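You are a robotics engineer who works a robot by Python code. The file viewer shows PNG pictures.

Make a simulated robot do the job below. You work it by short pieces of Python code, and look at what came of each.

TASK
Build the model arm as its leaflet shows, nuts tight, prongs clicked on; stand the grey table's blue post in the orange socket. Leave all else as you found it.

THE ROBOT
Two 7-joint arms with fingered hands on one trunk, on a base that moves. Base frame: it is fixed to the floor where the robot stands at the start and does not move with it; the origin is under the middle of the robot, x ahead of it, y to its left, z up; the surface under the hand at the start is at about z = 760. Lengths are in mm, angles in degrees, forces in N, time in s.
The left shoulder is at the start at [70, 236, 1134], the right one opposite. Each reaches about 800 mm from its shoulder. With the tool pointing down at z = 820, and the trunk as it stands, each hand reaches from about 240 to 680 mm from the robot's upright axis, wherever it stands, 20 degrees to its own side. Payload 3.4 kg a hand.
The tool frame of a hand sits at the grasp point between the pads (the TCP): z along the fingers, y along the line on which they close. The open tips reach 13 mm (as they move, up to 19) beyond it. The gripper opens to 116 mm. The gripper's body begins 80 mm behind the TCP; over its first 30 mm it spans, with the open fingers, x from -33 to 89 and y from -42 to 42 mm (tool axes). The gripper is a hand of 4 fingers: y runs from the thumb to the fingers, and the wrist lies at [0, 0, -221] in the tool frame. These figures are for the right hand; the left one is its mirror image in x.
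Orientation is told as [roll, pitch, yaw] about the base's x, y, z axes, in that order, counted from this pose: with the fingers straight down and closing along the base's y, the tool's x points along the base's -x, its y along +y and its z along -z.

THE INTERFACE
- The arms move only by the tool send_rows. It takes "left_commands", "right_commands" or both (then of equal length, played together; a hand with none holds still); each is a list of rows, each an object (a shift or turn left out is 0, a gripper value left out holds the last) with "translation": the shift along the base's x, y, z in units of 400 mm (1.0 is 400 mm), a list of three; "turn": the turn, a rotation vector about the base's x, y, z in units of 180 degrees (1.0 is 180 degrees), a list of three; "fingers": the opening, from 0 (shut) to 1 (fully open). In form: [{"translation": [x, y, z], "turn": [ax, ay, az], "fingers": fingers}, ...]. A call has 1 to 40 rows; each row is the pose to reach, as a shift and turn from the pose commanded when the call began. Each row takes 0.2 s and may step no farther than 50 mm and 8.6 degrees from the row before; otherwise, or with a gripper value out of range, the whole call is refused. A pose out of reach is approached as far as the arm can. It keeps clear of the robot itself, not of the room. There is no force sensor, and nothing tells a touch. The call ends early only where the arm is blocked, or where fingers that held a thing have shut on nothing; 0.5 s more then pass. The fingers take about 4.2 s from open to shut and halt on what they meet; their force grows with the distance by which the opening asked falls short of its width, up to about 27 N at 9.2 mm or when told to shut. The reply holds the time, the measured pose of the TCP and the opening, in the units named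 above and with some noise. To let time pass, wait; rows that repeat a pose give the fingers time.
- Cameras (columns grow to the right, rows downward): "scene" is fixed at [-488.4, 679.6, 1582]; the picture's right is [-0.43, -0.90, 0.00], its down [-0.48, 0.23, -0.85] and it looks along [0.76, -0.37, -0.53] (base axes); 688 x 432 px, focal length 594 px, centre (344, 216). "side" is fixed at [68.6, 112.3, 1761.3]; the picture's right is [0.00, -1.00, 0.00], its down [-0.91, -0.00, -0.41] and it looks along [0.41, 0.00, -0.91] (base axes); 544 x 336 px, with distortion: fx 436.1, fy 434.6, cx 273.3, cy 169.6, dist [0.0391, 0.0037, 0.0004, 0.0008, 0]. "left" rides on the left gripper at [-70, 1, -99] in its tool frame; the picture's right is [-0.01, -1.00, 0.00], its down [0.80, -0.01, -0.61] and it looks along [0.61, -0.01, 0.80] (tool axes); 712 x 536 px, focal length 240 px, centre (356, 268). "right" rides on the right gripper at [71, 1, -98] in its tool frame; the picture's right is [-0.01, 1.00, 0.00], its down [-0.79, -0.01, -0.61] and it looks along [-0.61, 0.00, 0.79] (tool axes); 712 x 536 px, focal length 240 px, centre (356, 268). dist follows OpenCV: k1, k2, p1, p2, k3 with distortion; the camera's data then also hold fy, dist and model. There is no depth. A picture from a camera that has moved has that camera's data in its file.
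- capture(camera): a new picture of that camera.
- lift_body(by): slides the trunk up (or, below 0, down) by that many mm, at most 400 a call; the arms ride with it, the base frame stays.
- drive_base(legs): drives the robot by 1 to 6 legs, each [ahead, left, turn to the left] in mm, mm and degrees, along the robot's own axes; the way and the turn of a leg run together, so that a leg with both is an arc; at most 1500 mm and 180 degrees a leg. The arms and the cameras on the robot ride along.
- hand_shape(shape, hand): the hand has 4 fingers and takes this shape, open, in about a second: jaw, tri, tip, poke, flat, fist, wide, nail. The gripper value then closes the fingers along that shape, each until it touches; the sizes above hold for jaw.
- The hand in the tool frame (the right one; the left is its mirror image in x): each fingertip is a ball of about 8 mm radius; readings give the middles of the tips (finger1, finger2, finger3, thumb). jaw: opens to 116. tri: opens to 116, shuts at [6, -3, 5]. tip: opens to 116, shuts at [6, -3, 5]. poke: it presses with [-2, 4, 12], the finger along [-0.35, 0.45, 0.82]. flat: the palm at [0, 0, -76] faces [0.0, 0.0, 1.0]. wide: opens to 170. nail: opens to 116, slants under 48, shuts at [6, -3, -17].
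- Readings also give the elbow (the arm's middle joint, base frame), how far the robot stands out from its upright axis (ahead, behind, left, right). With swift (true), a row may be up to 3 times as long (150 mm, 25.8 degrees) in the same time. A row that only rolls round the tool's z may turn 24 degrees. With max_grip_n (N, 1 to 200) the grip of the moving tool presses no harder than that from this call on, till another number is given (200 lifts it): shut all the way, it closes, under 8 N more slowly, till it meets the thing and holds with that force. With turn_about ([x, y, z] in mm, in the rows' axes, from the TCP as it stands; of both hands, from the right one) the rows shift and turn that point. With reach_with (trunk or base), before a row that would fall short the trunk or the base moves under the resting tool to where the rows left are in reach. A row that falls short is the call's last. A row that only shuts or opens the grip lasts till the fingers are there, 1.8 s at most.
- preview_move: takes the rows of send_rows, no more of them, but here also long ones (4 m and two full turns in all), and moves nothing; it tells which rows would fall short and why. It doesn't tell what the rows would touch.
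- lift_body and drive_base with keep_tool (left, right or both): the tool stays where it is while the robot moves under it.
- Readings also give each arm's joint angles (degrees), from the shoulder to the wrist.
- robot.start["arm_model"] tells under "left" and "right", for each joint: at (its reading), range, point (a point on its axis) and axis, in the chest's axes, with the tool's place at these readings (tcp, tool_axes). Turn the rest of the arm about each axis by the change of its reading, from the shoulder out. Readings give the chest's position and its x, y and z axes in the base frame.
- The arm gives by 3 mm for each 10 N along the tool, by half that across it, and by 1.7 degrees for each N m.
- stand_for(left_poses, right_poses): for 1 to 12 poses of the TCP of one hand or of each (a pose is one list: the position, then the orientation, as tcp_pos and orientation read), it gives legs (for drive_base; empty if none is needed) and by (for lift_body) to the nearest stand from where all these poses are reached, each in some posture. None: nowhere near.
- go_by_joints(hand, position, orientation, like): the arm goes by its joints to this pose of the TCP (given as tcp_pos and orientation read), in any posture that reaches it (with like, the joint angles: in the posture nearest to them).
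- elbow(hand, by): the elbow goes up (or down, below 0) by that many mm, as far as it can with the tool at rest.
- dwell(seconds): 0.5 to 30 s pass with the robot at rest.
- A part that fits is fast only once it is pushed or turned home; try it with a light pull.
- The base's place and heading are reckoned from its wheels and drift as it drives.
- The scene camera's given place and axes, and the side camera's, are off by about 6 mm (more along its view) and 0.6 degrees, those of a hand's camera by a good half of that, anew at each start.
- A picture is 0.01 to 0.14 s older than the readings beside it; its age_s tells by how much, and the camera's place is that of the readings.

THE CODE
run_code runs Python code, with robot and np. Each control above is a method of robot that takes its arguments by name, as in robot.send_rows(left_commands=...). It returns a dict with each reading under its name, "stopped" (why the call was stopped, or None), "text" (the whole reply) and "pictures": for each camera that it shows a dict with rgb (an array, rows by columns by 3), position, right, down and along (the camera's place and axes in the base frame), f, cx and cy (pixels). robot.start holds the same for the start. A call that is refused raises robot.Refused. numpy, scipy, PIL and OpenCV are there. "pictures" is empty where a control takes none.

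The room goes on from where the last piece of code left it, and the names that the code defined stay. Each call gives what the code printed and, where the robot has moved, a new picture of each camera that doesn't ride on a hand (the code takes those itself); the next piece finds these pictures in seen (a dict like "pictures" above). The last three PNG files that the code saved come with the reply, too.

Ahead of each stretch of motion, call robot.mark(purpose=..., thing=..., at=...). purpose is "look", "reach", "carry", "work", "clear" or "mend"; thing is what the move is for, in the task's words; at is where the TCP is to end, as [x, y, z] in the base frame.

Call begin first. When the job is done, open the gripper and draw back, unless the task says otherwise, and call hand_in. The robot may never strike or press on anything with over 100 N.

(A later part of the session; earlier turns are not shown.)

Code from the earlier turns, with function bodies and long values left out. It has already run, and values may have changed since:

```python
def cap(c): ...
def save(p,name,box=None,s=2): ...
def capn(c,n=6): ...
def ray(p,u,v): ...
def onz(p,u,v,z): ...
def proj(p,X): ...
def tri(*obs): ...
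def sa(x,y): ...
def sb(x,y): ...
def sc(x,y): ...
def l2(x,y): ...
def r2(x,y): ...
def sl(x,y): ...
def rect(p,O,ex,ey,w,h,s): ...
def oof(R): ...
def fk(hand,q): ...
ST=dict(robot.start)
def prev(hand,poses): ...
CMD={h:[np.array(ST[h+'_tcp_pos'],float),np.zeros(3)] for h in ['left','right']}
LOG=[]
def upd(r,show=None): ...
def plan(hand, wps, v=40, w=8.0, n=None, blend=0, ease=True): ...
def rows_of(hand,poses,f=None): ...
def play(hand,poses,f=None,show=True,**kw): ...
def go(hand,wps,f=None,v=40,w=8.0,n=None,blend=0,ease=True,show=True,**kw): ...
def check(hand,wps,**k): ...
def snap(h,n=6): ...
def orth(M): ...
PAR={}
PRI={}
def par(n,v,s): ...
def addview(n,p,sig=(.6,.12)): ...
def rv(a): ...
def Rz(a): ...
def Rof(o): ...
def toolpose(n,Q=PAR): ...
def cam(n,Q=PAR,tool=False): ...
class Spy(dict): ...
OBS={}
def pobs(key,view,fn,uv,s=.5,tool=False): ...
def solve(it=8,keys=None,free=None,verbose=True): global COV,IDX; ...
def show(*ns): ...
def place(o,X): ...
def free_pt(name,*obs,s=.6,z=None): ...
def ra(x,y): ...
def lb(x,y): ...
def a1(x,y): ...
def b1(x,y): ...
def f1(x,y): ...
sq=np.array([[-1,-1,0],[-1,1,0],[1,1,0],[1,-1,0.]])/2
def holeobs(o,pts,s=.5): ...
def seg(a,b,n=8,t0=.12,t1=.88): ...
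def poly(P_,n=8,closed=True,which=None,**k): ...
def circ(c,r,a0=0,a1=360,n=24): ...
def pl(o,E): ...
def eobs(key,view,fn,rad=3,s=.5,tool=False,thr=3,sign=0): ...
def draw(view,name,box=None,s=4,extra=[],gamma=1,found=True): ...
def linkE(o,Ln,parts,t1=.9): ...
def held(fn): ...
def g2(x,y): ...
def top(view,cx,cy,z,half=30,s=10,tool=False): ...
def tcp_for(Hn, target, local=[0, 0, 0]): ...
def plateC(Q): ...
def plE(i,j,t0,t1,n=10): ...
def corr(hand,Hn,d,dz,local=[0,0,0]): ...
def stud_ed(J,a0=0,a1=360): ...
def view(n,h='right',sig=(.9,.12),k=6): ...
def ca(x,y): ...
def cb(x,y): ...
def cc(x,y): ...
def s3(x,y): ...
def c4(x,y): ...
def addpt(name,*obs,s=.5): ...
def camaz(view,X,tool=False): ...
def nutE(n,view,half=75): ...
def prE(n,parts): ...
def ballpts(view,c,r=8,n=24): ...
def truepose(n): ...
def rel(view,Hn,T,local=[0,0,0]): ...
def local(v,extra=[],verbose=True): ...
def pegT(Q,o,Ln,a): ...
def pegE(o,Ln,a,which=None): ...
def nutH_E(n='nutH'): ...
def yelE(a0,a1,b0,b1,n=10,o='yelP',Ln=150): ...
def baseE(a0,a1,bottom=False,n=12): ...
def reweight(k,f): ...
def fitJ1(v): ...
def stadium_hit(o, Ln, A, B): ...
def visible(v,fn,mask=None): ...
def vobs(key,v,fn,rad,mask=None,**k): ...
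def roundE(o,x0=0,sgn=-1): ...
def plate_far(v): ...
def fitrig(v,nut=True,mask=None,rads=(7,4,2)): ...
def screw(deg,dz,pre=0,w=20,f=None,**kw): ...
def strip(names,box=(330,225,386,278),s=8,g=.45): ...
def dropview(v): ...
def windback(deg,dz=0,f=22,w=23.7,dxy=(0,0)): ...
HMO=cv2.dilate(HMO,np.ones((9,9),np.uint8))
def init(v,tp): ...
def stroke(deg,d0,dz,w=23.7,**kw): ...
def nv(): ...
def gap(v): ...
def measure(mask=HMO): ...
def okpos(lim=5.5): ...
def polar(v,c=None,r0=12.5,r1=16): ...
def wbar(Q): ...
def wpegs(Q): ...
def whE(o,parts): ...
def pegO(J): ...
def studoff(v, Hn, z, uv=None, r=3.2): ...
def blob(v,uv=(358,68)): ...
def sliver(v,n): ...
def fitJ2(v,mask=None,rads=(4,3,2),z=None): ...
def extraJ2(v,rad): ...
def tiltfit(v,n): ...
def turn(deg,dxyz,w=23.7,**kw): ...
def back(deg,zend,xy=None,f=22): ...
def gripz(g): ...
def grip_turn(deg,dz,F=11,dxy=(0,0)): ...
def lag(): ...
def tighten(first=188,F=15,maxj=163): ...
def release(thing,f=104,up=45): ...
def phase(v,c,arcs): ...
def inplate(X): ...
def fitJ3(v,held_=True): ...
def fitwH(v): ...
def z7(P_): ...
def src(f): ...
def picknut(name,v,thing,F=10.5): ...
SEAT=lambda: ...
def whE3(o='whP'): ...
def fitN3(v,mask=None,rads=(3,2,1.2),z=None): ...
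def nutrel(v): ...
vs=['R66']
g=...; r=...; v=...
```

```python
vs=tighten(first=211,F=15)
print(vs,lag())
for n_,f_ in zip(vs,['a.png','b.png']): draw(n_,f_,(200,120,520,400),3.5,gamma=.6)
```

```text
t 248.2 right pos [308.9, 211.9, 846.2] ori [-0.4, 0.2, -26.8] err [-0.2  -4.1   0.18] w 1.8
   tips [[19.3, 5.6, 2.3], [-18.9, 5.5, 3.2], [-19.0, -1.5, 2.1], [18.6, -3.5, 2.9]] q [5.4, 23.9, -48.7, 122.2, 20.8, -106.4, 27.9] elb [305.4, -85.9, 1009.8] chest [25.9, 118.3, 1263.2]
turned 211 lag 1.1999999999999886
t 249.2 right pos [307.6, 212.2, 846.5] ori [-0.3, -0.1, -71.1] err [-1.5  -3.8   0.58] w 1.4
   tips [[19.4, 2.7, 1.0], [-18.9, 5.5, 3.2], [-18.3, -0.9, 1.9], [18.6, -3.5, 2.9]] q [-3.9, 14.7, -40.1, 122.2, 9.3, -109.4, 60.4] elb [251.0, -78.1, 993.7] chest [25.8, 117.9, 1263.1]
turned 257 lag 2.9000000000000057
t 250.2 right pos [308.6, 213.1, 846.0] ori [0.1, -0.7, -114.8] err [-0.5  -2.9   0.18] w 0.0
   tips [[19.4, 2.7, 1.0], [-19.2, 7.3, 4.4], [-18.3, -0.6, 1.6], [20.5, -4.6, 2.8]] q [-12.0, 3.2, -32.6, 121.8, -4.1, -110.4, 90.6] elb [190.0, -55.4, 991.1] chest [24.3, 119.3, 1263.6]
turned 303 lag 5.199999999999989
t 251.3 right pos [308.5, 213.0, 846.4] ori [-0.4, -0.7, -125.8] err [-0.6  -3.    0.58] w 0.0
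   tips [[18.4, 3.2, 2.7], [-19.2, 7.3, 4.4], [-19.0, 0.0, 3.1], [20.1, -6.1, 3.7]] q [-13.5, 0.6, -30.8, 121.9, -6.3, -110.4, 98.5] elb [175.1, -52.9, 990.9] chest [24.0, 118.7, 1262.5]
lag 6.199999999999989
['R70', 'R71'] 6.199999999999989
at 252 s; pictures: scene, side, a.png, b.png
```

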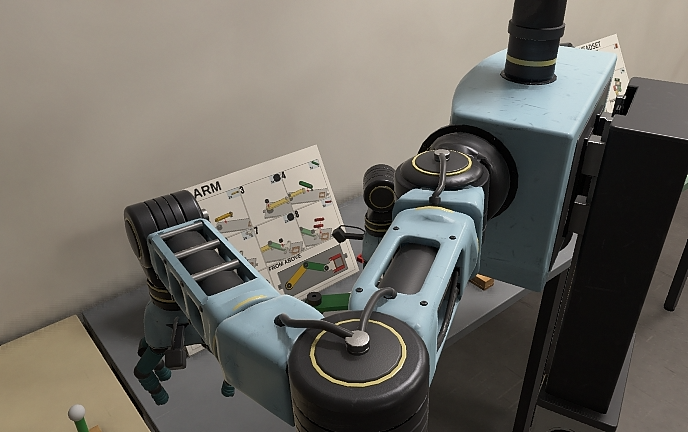

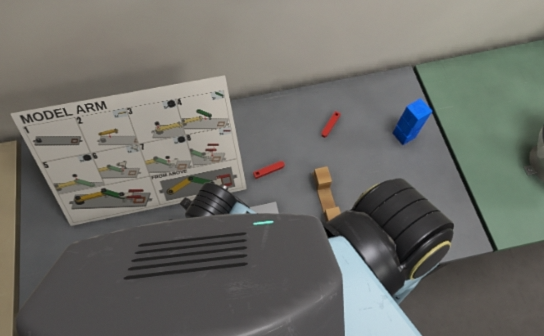

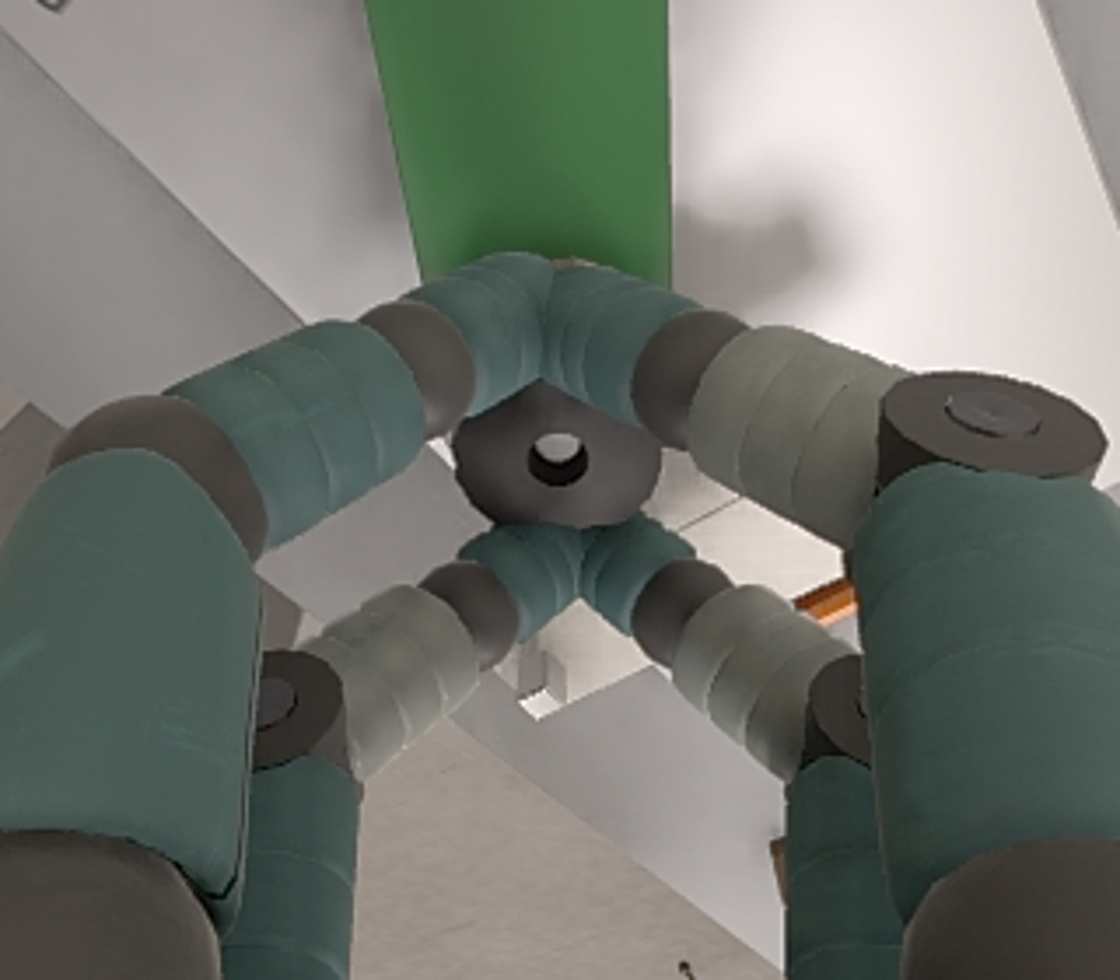

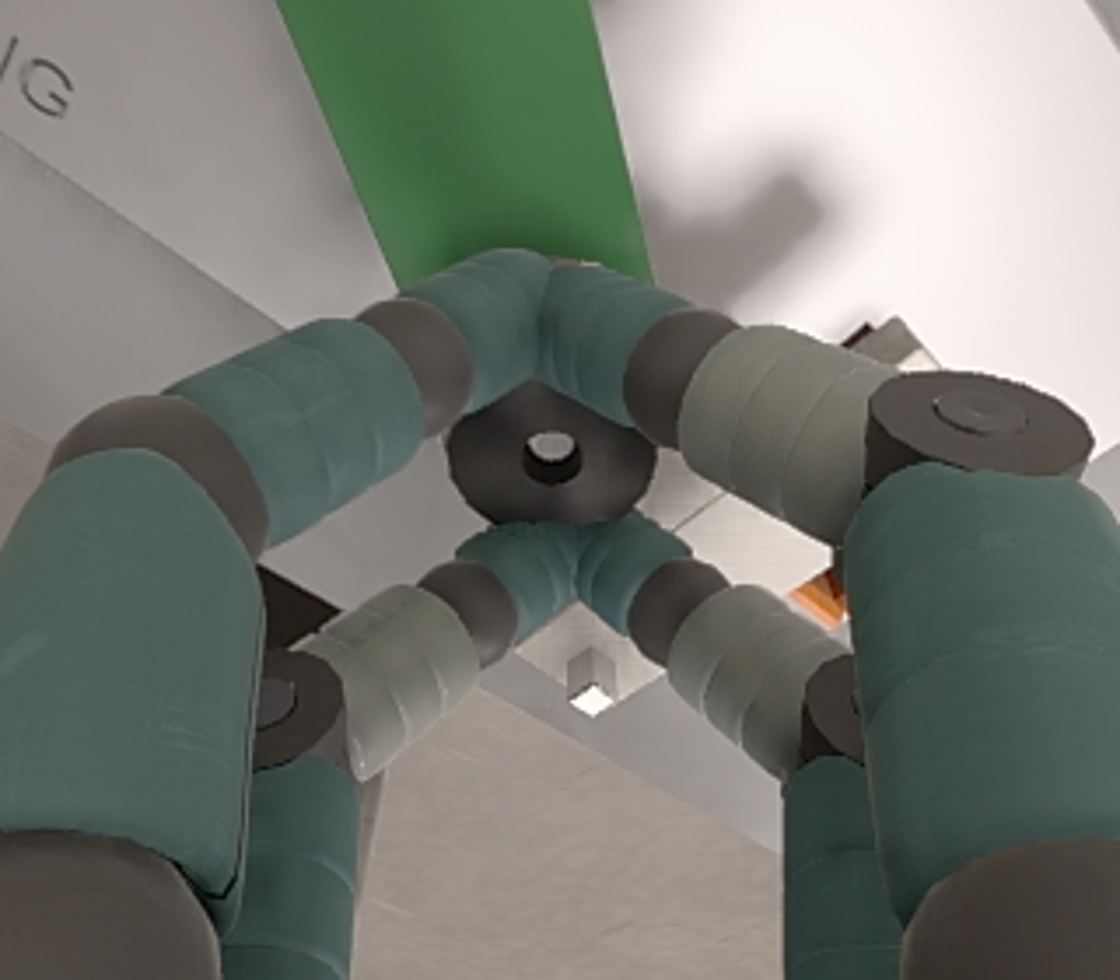

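```python
a=np.r_[CMD['right'][0],CMD['right'][1]]
robot.mark(purpose='clear',thing='third nut',at=[a[0],a[1],900])
r=play('right',np.array([a+[0,0,.6,0,0,7.5],a+[0,0,.6,0,0,7.5]]),[None,34])
print(lag())
v=nv();draw(v,'a.png',None,1.6,gamma=.7)
```

```text
t 253.6 right pos [309.4, 212.0, 848.6] ori [0.6, 0.0, -122.9] err [ 0.3  -4.    2.18] w 48.6
   tips [[19.1, 42.9, 4.7], [-18.9, 34.7, 6.7], [-18.9, -41.1, 4.6], [19.1, -24.7, 4.0]] q [-13.1, 1.7, -31.6, 122.3, -6.3, -110.2, 96.7] elb [179.8, -54.9, 990.8] chest [23.6, 118.3, 1262.9]
1.5999999999999943
at 254 s; pictures: scene, side, a.png
```

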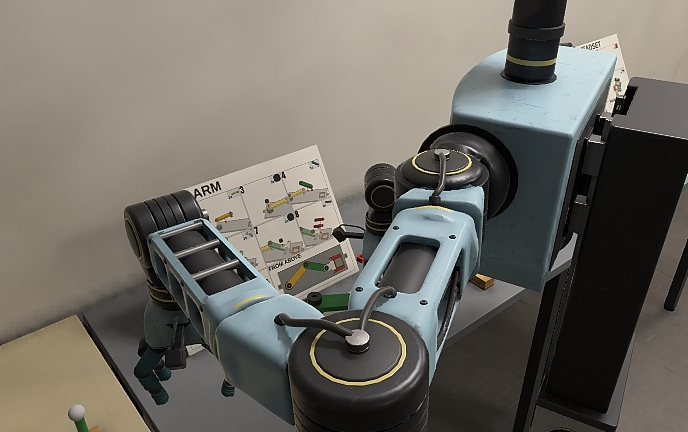

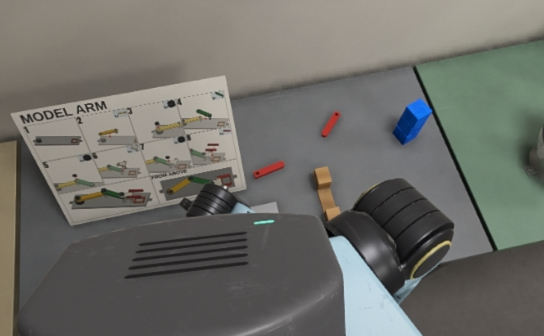

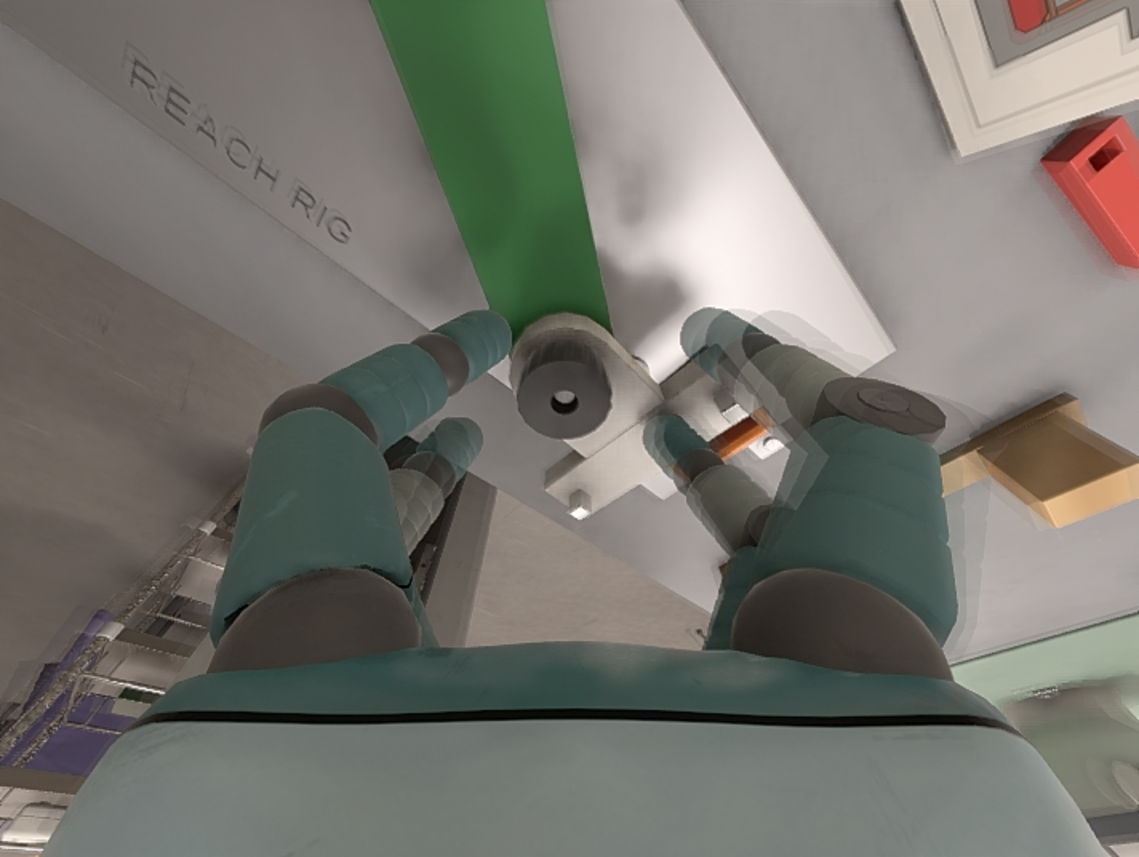

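```python
a=np.r_[CMD['right'][0],CMD['right'][1]]
g2=place(PAR['pr2'],[20,0,0])[0];y2=PAR['pr2'][3]-180
robot.mark(purpose='reach',thing='red prong',at=[g2[0],g2[1],774])
wp=[[a[0],a[1],895,a[5]],[g2[0]-1,g2[1],865,y2],[g2[0]-1,g2[1],812,y2]]
ps=plan('right',wp,v=42,w=8.2,blend=35)
ps=np.vstack([a+[0,0,8,0,0,0],ps,ps[-1]-[0,0,3,0,0,0]])
print(np.round(ps[:,[0,1,2,5]]))
t=robot.preview_move(right_commands=rows_of('right',ps))['text'];print(t)
if t.startswith('every'):
    play('right',ps,34,max_grip_n=200)
    v=nv();print(v);draw(v,'a.png',None,1.8,gamma=.7,extra=[(prE('pr2','hlrb')(PAR)[:,0],False)])
```

```text
[[ 309.  216.  854. -124.]
 [ 309.  216.  866. -124.]
 [ 326.  203.  892. -120.]
 [ 355.  181.  891. -112.]
 [ 384.  160.  889. -104.]
 [ 413.  138.  886.  -97.]
 [ 441.  117.  884.  -89.]
 [ 470.   95.  881.  -81.]
 [ 499.   74.  879.  -74.]
 [ 527.   52.  876.  -66.]
 [ 556.   31.  874.  -58.]
 [ 585.    9.  871.  -50.]
 [ 613.  -12.  869.  -43.]
 [ 642.  -34.  864.  -35.]
 [ 656.  -44.  832.  -31.]
 [ 656.  -44.  812.  -31.]
 [ 656.  -44.  809.  -31.]]
every row is in reach
right fingertips at the last pose, as now bent (base frame): [[655.0, -12.0, 805.0], [686.0, -34.0, 805.0], [656.0, -83.0, 805.0], [626.0, -59.0, 806.0]]
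t 259.5 right pos [655.5, -47.2, 810.0] ori [-0.1, 0.2, -31.2] err [-0.33 -3.18  1.  ] w 34.6
   tips [[19.3, 25.5, 5.4], [-18.8, 25.3, 4.5], [-19.3, -25.2, 5.0], [19.1, -24.7, 4.0]] q [28.3, 66.4, -49.6, 74.2, 74.0, -66.9, -21.4] elb [418.8, -192.7, 1158.6] chest [26.5, 116.9, 1263.5]
R73
at 260 s; pictures: scene, side, a.png
```

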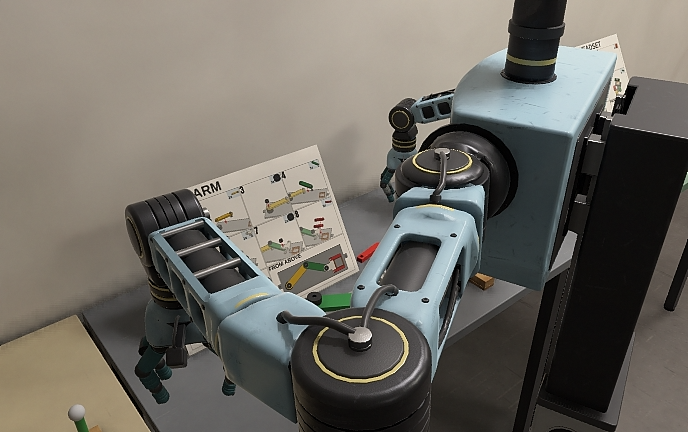

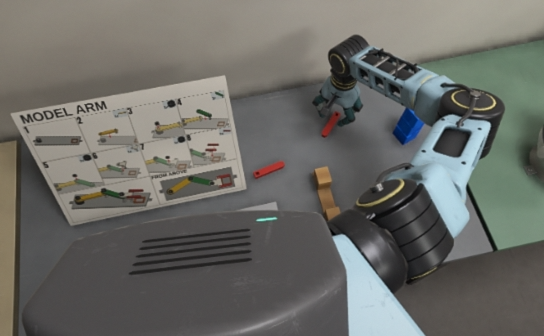

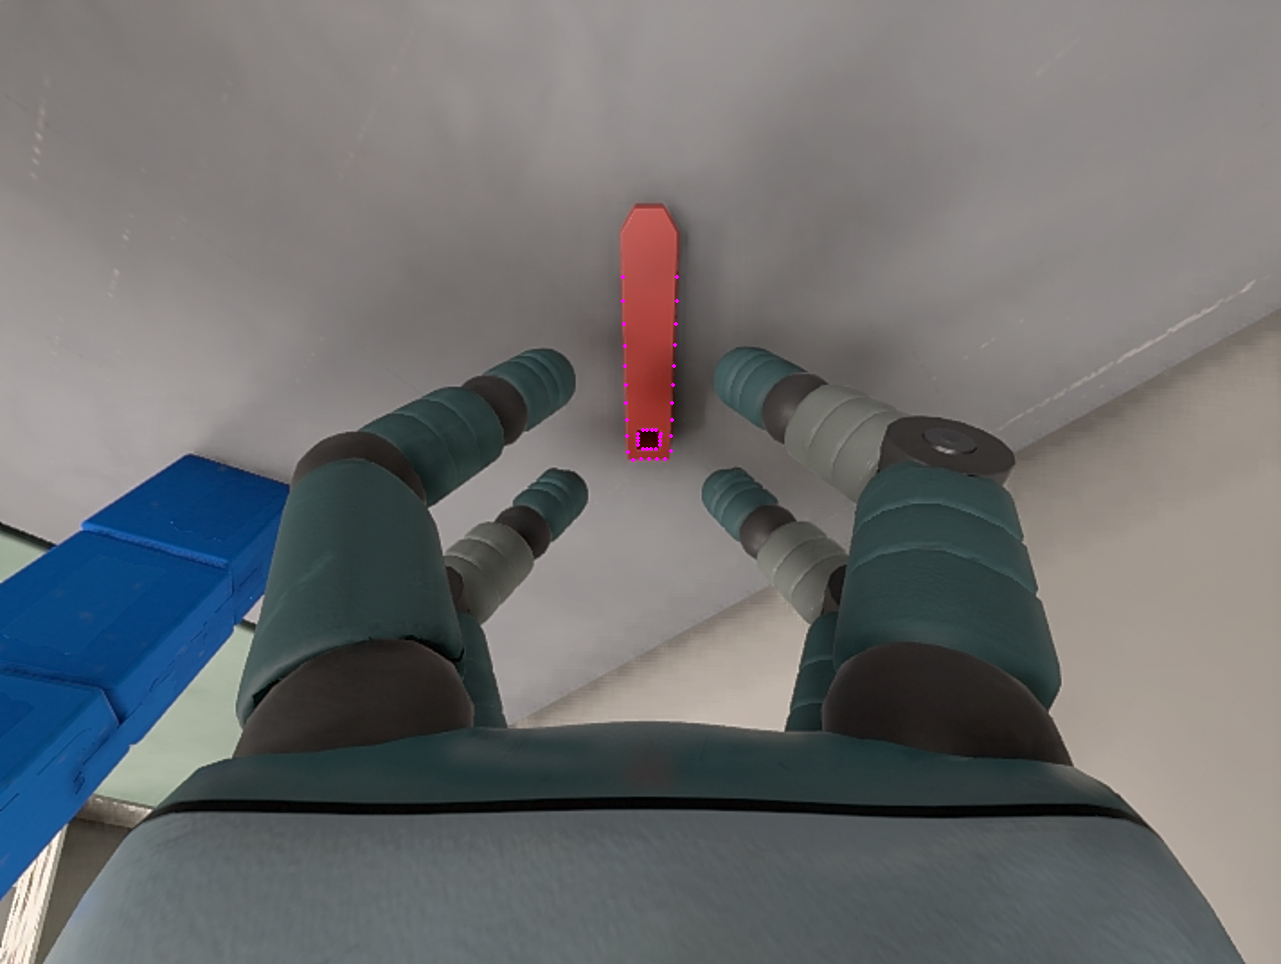

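```python
c=cam('R73')
for uv in [(650/1.8,208/1.8),(621.5/1.8,234/1.8),(678/1.8,234/1.8),(635/1.8,208/1.8),(665/1.8,208/1.8)]:
    X=onz(c,uv[0],uv[1],771.4);print((X-PAR['pr2'][:3])@Rz(PAR['pr2'][3]))
draw('R73','a.png',(320,100,400,270),7,gamma=.8,found=False)
print([k for k in OBS if 'pr' in str(k[1]) ])
```

```text
[71.75  0.08 -0.02]
[65.77  7.87 -0.02]
[65.65 -7.63 -0.02]
[71.78  4.06 -0.02]
[71.72 -3.91 -0.02]
[('S', 'pr1h'), ('L', 'pr1h'), ('R', 'pr1h'), ('C', 'pr1h'), ('R1', 'pr1h'), ('S3', 'pr1h'), ('R1', 'pr2h'), ('S3', 'pr2h'), ('C4', 'pr2h'), ('x', 'prz'), ('R2', 'pr2h'), ('R1', 'pr2'), ('R1', 'pr1'), ('R2', 'pr2'), ('R3', 'pr2'), ('R4', 'pr2'), ('R33', 'pr'), ('R34', 'pr')]
at 260 s; pictures: a.png
```

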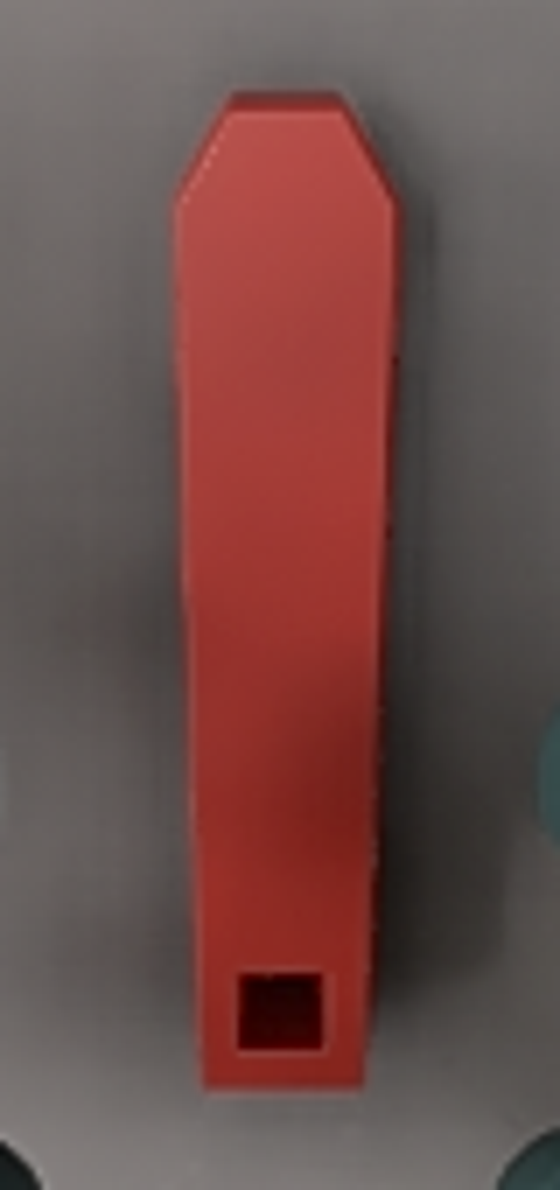

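```python
par('ptip',[71.8,65.7,4.0],[1,1,.5])
def prE2(n,hid=False):
    def fn(Q):
        w,b,e,t,th,h=Q['pdm'];T,E0,W0=Q['ptip'];E=[poly(sq*h,4,t0=.25,t1=.75)]
        for s in(1,-1):
            if hid: E+= [seg([10,s*w,0],[27,s*w,0],5,0,1),seg([49,s*w,0],[E0,s*w,0],6,0,.9)]
            else: E.append(seg([-b,s*w,0],[E0,s*w,0],14,.04,.96))
            E.append(seg([E0,s*w,0],[T,s*W0,0],3,.25,.75))
        E+=[seg([-b,-w,0],[-b,w,0],5,.2,.8),seg([T,-W0,0],[T,W0,0],5,.2,.8),seg([T,-W0,-th],[T,W0,-th],4,.25,.75)]
        return pl(Q[n],np.concatenate(E))
    return fn
par('pr2b',PAR['pr2'],[.01,.01,.01,.01])
for rad in(2.5,1.3):
    eobs('p','R73',prE2('pr2b'),rad);local('R73',['ptip'])
show('ptip','v_R73');print(truepose('R73'))
def reachprong(n,v,zt=14.2):
    tg=np.r_[place(PAR[n],[20,0,0])[0][:2],PAR['ztab'][0]+zt]
    tp,_,yw=truepose(v);t=CMD['right'][0]+tg-tp;yaw=CMD['right'][1][2]+((PAR[n][3]-180-yw+180)%360-180)
    print(t,yaw)
    ps=plan('right',[[t[0],t[1],t[2]+18,yaw],[t[0],t[1],t[2]+1.5,yaw]],v=14,blend=8)
    play('right',np.vstack([ps,ps[-1]-[0,0,.5,0,0,0],ps[-1]-[0,0,.7,0,0,0]]))
    v=nv();init(v,tg+[0,0,.8]);PRI['v_'+v][1][:]=[2,2,2,.2,.2,.4]
    for rad in(4,2,1.3):
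        eobs('p',v,prE2(n),rad);local(v,verbose=rad<2)
    d=tg-truepose(v)[0];print(v,d,truepose(v)[2]-PAR[n][3]+180);draw(v,'a.png',(260,90,460,330),4.5,gamma=.7);return v,d
v,d=reachprong('pr2b','R73')
```

```text
rms {}
rms {}
ptip [72.13 65.83  3.79] +- [0.31 0.48 0.25]
v_R73 [655.43 -45.77 809.69  -0.07   0.12 -31.23] +- [0.31 0.2  0.53 0.12 0.12 0.08]
(array([656.21, -45.39, 810.6 ]), array([[-0.85,  0.52, -0.  ],
       [ 0.52,  0.85, -0.  ],
       [ 0.  , -0.  , -1.  ]]), np.float64(-31.355057204265545))
[656.44 -42.64 772.99] -31.314497461990555
t 260.8 right pos [655.7, -45.3, 774.6] ori [-0.1, 0.2, -31.2] err [-0.74 -2.66  0.81] w 34.6
   tips [[19.3, 25.5, 5.4], [-18.8, 25.3, 4.5], [-19.3, -25.2, 5.0], [19.1, -24.7, 4.0]] q [28.0, 61.2, -50.4, 67.1, 72.3, -63.9, -24.1] elb [420.3, -174.1, 1141.7] chest [26.5, 116.9, 1263.5]
rms {}
R74 [ 0.49 -0.01 -1.33] 3.982563379167914e-05
at 261 s; pictures: scene, side, a.png
```

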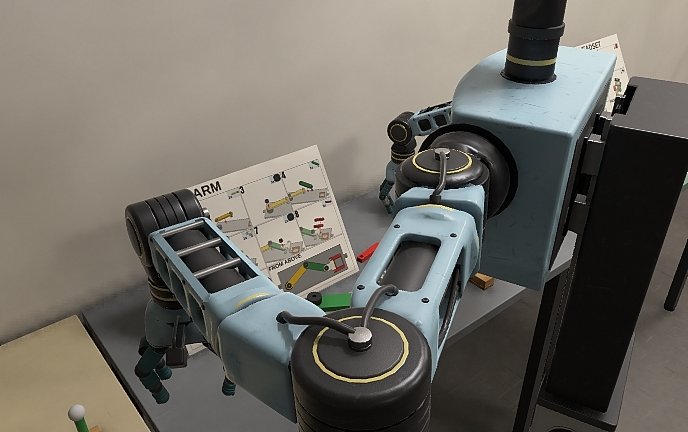

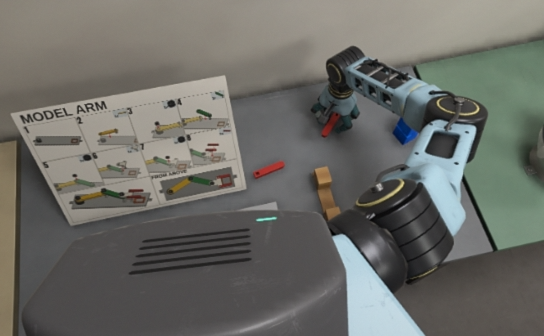

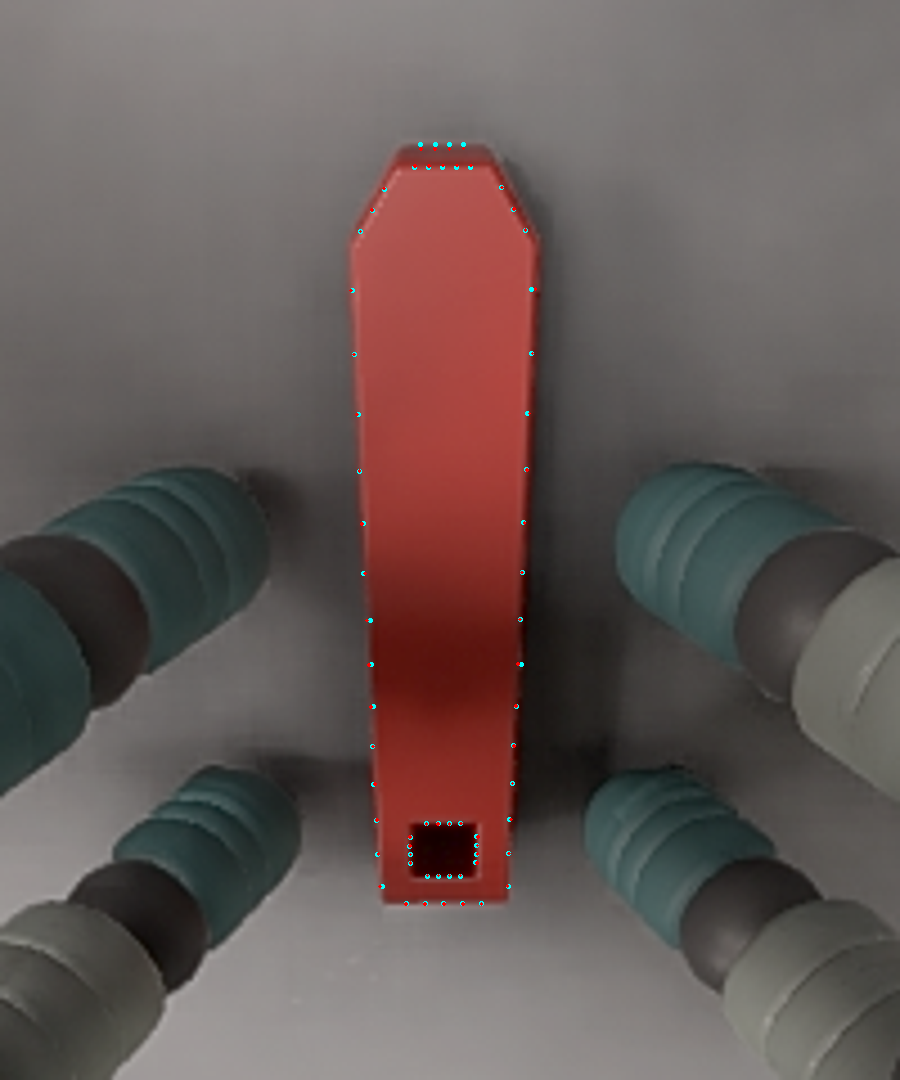

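```python
t=np.r_[CMD['right'][0]+[.2,0,-1.5],CMD['right'][1]]
play('right',np.array([t,t]),[None,0],max_grip_n=22)
def fitprH(v,n='prH',x0=None,rads=(3,2,1.3)):
    par(n,x0 if x0 is not None else [20,0,-3,180,0,0],[2,2,2,3,2,2])
    for rad in rads:
        eobs('pH',v,held(prE2(n,True)),rad,tool=True);solve(keys=[(v,'pH')],free=[n],verbose=rad==rads[-1])
    show(n)
v=nv();fitprH(v);draw(v,'a.png',(260,90,460,330),4.5,gamma=.7)
```

```text
t 262.6 right pos [656.8, -45.4, 772.8] ori [-0.1, 0.2, -31.2] err [ 0.16 -2.76  0.51] w 13.3
   tips [[18.9, 13.0, 4.2], [-19.3, 13.2, 3.5], [-18.7, -13.7, 4.3], [18.4, -12.4, 3.7]] q [28.0, 61.1, -50.5, 66.9, 72.1, -63.8, -24.1] elb [418.2, -177.5, 1138.9] chest [26.4, 116.9, 1263.5]
rms {}
prH [ 20.31   0.17  -2.87 180.58   1.28  -0.99] +- [0.07 0.08 0.15 0.09 1.54 0.38]
at 263 s; pictures: scene, side, a.png
```

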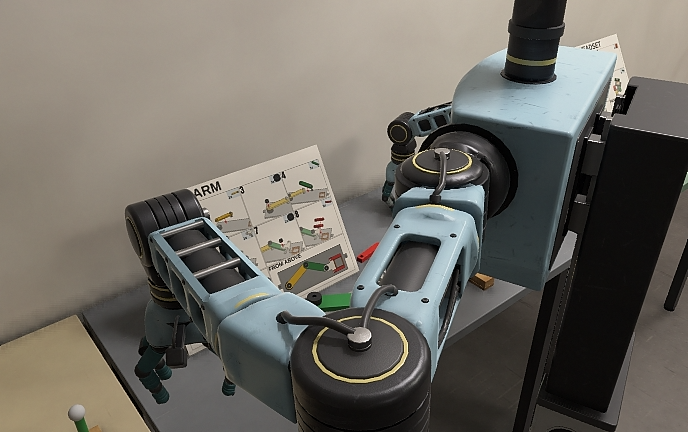

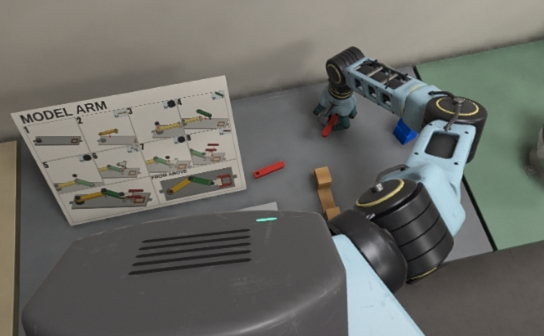

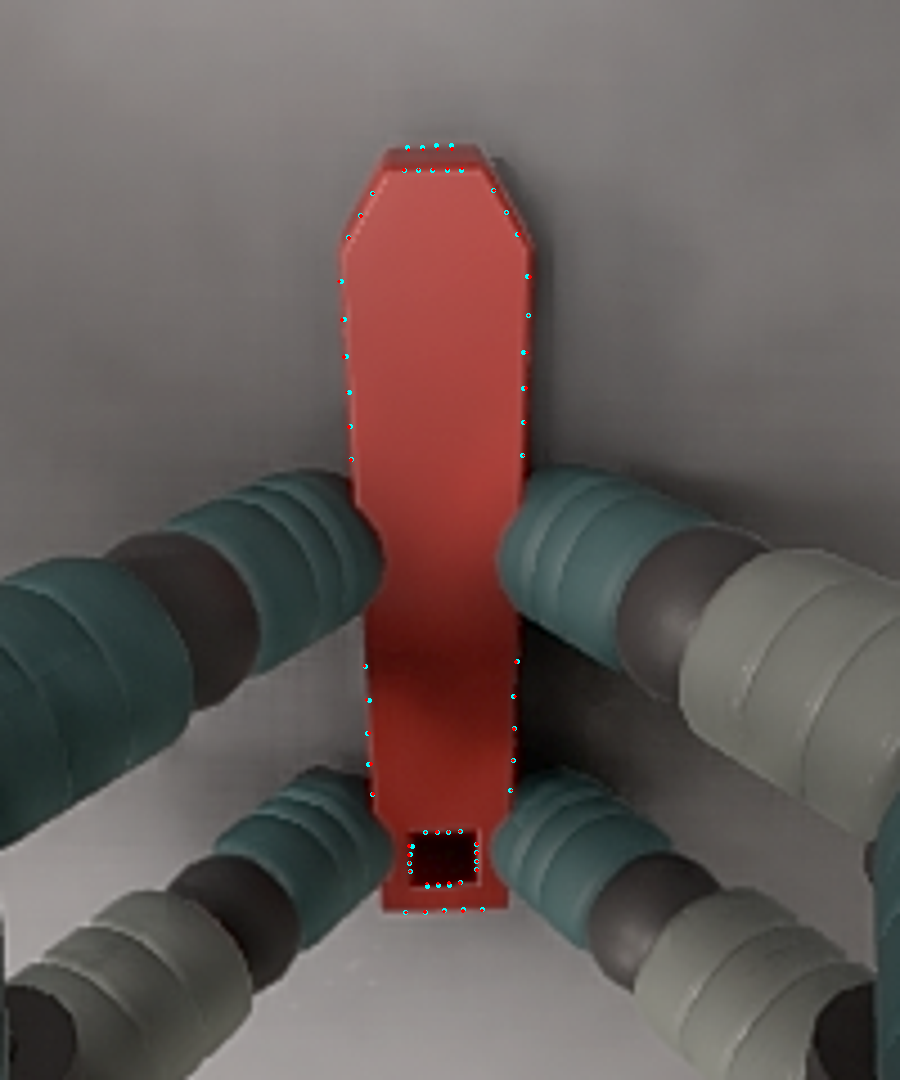

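```python
par('pgm',[43.8,35.0,10.4,6.4,7.6],[1,1,1,1,1])
def pegTop(o,s,which=None): 
    return lambda Q:pl(Q[o],poly(sq*Q['pgm'][3]+[Q['pgm'][0],s*Q['pgm'][1],Q['pgm'][2]],3,which=which,t0=.25,t1=.75))
def pegBase(o,s,which=None): 
    return lambda Q:pl(Q[o],poly(sq*Q['pgm'][4]+[Q['pgm'][0],s*Q['pgm'][1],0],3,which=which,t0=.25,t1=.75))
print(sq)
ks=[]
for rad in(1.8,1.2):
    ks=[]
    for v_,ss in [('R57',(1,-1)),('R61',(1,)),('R64',(1,)),('R66',(1,-1)),('R68',(1,-1)),('R69',(1,-1))]:
        for s in ss:
            eobs('pt%d'%s,v_,pegTop('whP',s),rad,s=.4);ks.append((v_,'pt%d'%s))
    solve(keys=ks,free=['pgm'])
show('pgm')
ex=[(pegBase('whP',1)(PAR)[:,0],False),(pegBase('whP',-1)(PAR)[:,0],False)]
draw('R69','a.png',(410,105,485,180),12,extra=ex)
draw('R69','b.png',(410,250,470,300),12,extra=ex)
draw('R57','c.png',(285,185,435,240),8,extra=ex)
```

```text
[[-0.5 -0.5  0. ]
 [-0.5  0.5  0. ]
 [ 0.5  0.5  0. ]
 [ 0.5 -0.5  0. ]]
rms {('R57', 'pt1'): 1.4, ('R66', 'pt-1'): 1.6, ('R68', 'pt-1'): 1.7, ('R69', 'pt-1'): 1.6}
rms {('R57', 'pt1'): 1.3, ('R66', 'pt-1'): 1.5, ('R69', 'pt-1'): 1.8}
pgm [44.09 35.13 10.08  5.69  7.6 ] +- [0.03 0.03 0.07 0.04 1.  ]
at 263 s; pictures: a.png, b.png, c.png
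```

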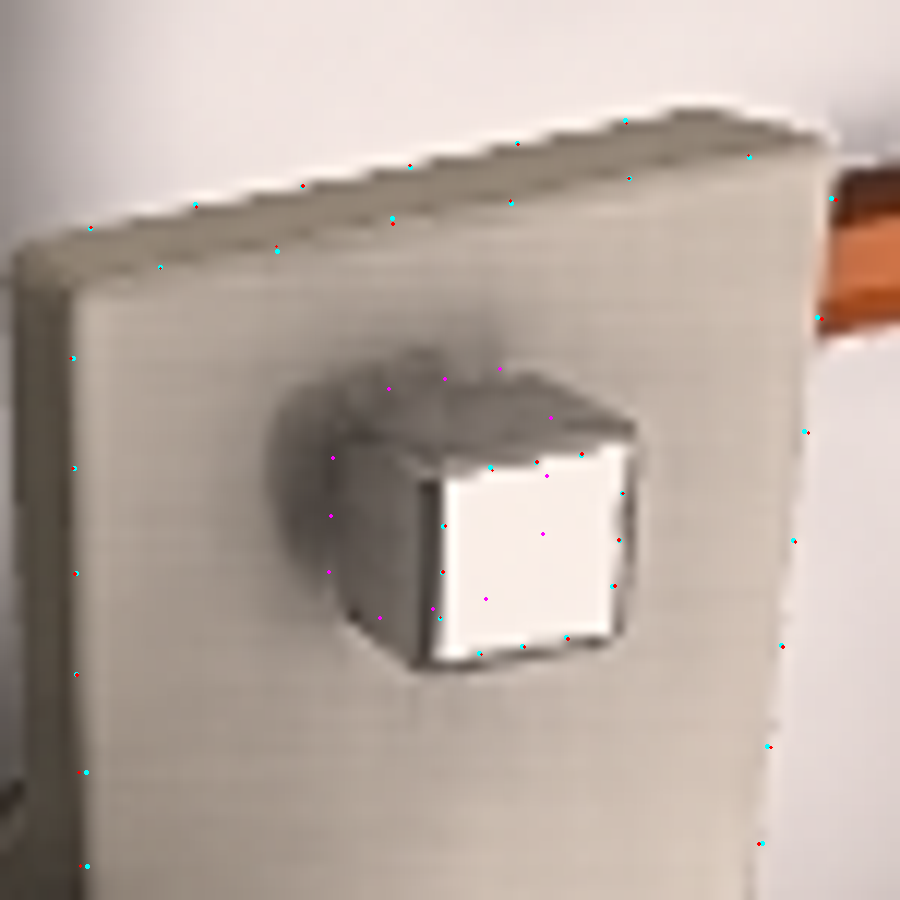

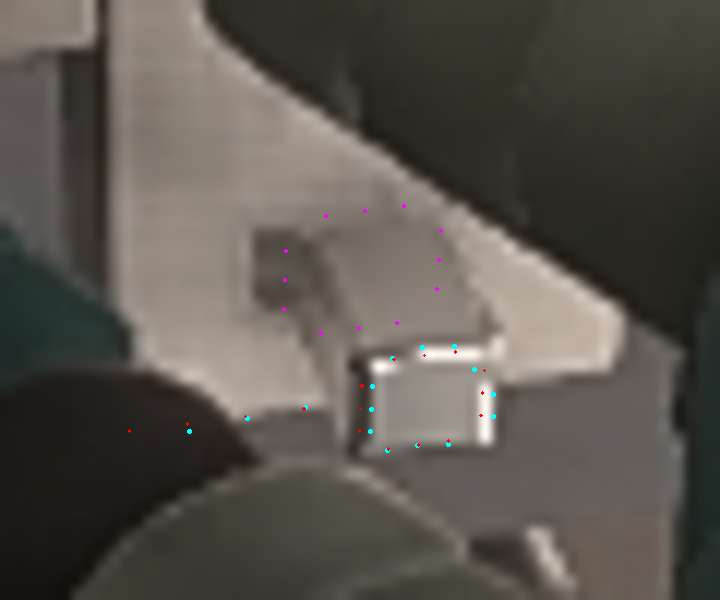

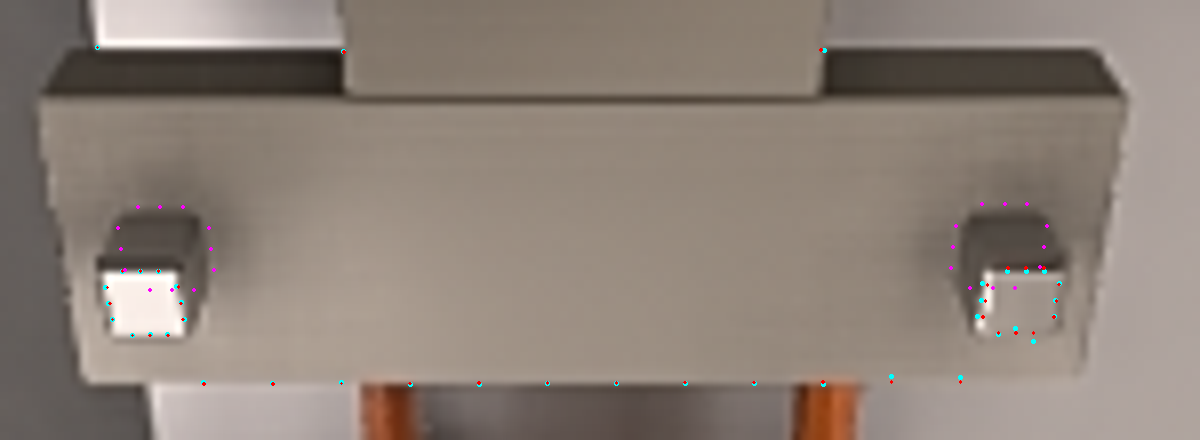

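```python
PAR['pgm'][:]=[44.05,35.05,10.1,5.8,7.0]
def pegT2(s,o='whP'): return np.r_[place(PAR[o],[PAR['pgm'][0],s*PAR['pgm'][1],0])[0],PAR[o][3]]
T=tcp_for('prH',pegT2(-1),[0,0,-11]);T[3]+=360;print(T)
a=np.r_[CMD['right'][0],CMD['right'][1]]
off=Rz(-77.5)@np.array([6,24,0.])
H1=np.r_[T[:2]+off[:2]+[-2,1.5],878,T[3]]
robot.mark(purpose='carry',thing='red prong',at=T[:3].tolist())
r=play('right',np.array([a+[0,0,z,0,0,0] for z in(4,12)]))
v=nv();fitprH(v,x0=PAR['prH']);draw(v,'a.png',(260,90,460,330),3.5,gamma=.7)
if not r['stopped'] and ST['right_grip_width']>9 and abs(PAR['prH'][2]+2.9)<1.2:
    wp=[[a[0]-5,a[1]+3,835,a[5]+6],[520,55,875,20],list(H1)]
    ps=plan('right',wp,v=32,w=8.2,blend=30);ps=np.vstack([ps,ps[-1]-[.5,0,1.5,0,0,0]])
    t=robot.preview_move(right_commands=rows_of('right',ps))['text'];print(len(ps),t)
    if t.startswith('every'):
        play('right',ps)
        v=nv();print(v);fitprH(v,x0=PAR['prH'])
        draw(v,'b.png',None,1.8,gamma=.8,extra=[(whE('whP','lrfLR')(PAR)[:,0],False),(pegTop('whP',1)(PAR)[:,0],False),(pegTop('whP',-1)(PAR)[:,0],False),(plE(3,1,.5,.95,10)(PAR)[:,0],False),(plE(2,0,.5,.95,10)(PAR)[:,0],False),(plE(0,1,.1,.95,10)(PAR)[:,0],False)])
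```

```text
[290.89 144.04 844.47 101.88]
t 263.5 right pos [657.0, -46.1, 785.6] ori [-0.1, 0.2, -31.2] err [ 0.36 -3.46  1.31] w 13.3
   tips [[18.9, 13.0, 4.2], [-19.3, 13.2, 3.5], [-18.7, -13.7, 4.3], [18.4, -12.4, 3.7]] q [28.0, 62.8, -50.0, 69.3, 72.6, -65.0, -23.3] elb [417.0, -182.4, 1142.6] chest [26.3, 116.8, 1263.5]
rms {}
prH [ 20.34   0.21  -2.87 180.63   2.19  -0.97] +- [0.07 0.08 0.15 0.09 1.52 0.38]
19 every row is in reach
right fingertips at the last pose, as now bent (base frame): [[304.0, 121.0, 874.0], [296.0, 158.0, 874.0], [322.0, 163.0, 874.0], [329.0, 126.0, 875.0]]
t 268.5 right pos [313.3, 141.9, 877.5] ori [0.3, 0.0, 101.9] err [ 0.18 -2.98  1.  ] w 13.4
   tips [[18.9, 13.0, 4.2], [-19.3, 13.2, 3.5], [-18.7, -13.7, 4.3], [18.4, -12.4, 3.7]] q [30.7, 53.2, -73.7, 138.2, 43.4, -92.2, -78.6] elb [416.3, -147.9, 1110.0] chest [25.5, 116.8, 1263.2]
R77
rms {}
prH [ 19.81   0.17  -2.26 180.39   3.63  -2.27] +- [0.08 0.07 0.16 0.1  1.5  0.38]
at 268 s; pictures: scene, side, a.png, b.png
```

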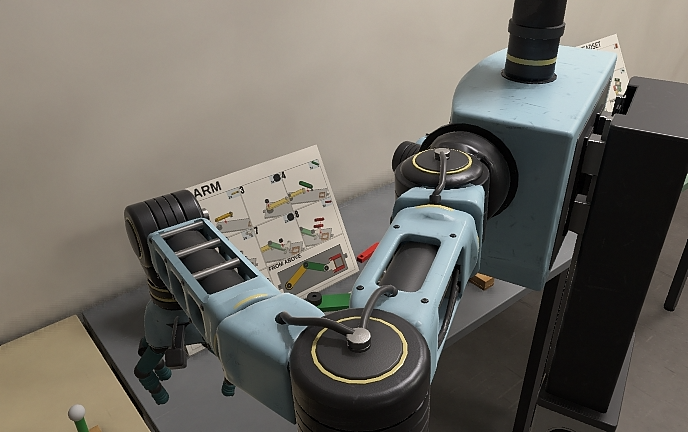

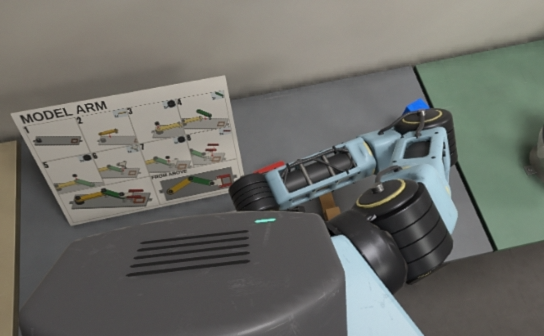

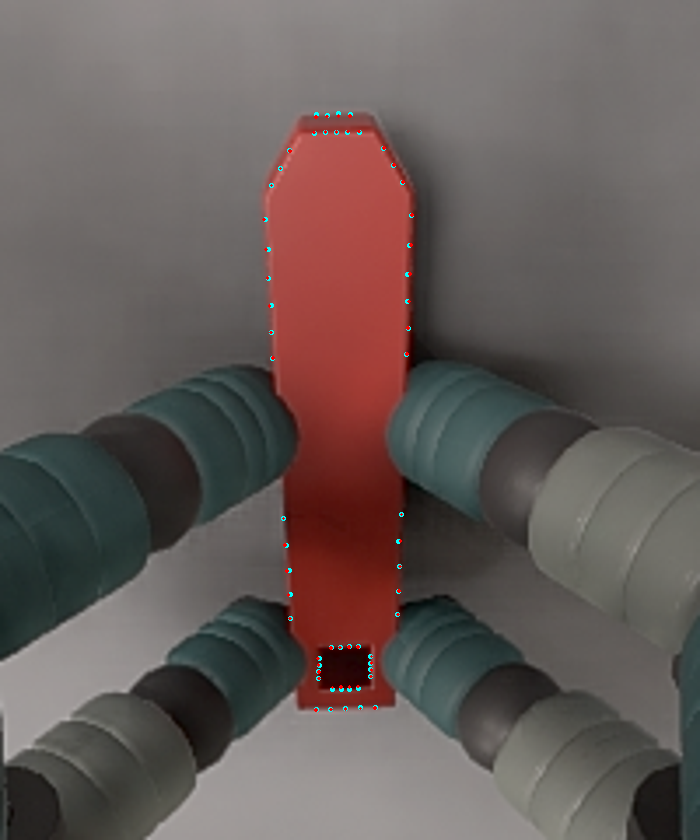

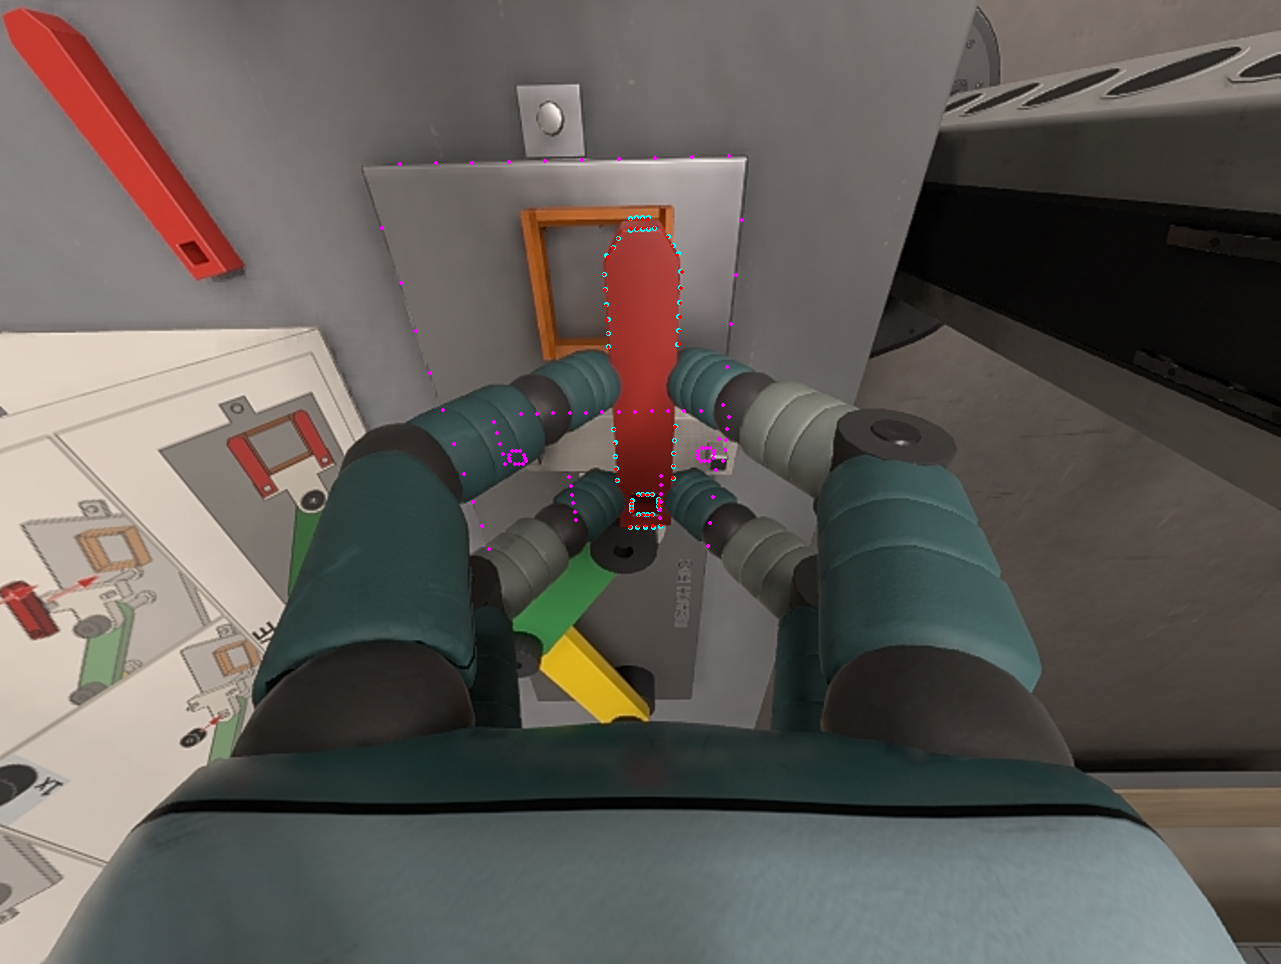

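```python
v='R77'
def sockE(parts=(0,1,2,3),t0=.1,t1=.9): return lambda Q:pl(Q['sock'],poly(sq*2*Q['sdm'][0],6,which=parts,t0=t0,t1=t1))
for rad in(3,1.5):
    eobs('p01',v,plE(0,1,.05,.95,14),rad,s=.7);eobs('p20',v,plE(2,0,.77,.99,8),rad,s=.7);eobs('p31',v,plE(3,1,.82,.99,8),rad,s=.7);eobs('p31b',v,plE(3,1,.03,.4,8),rad,s=1);eobs('p23',v,plE(2,3,.75,.95,4),rad,s=1)
    local(v)
print(truepose(v),PAR['v_'+v])
draw(v,'a.png',(270,200,440,330),7,gamma=.7,found=False)
p=view('L13','left');save(p,'b.png',None,1.5)
draw('R72','c.png',(290,170,520,350),5,gamma=.8,extra=[(whE('whP','lrfLR')(PAR)[:,0],False),(pegTop('whP',1)(PAR)[:,0],False),(pegTop('whP',-1)(PAR)[:,0],False)])
```

```text
rms {}
rms {}
(array([314.03, 143.59, 878.38]), array([[ 0.2 , -0.98, -0.  ],
       [-0.98, -0.2 , -0.  ],
       [ 0.  ,  0.  , -1.  ]]), np.float64(101.78997423880102)) [312.87 142.46 877.68   0.2    0.12 101.91]
at 268 s; pictures: a.png, b.png, c.png
```

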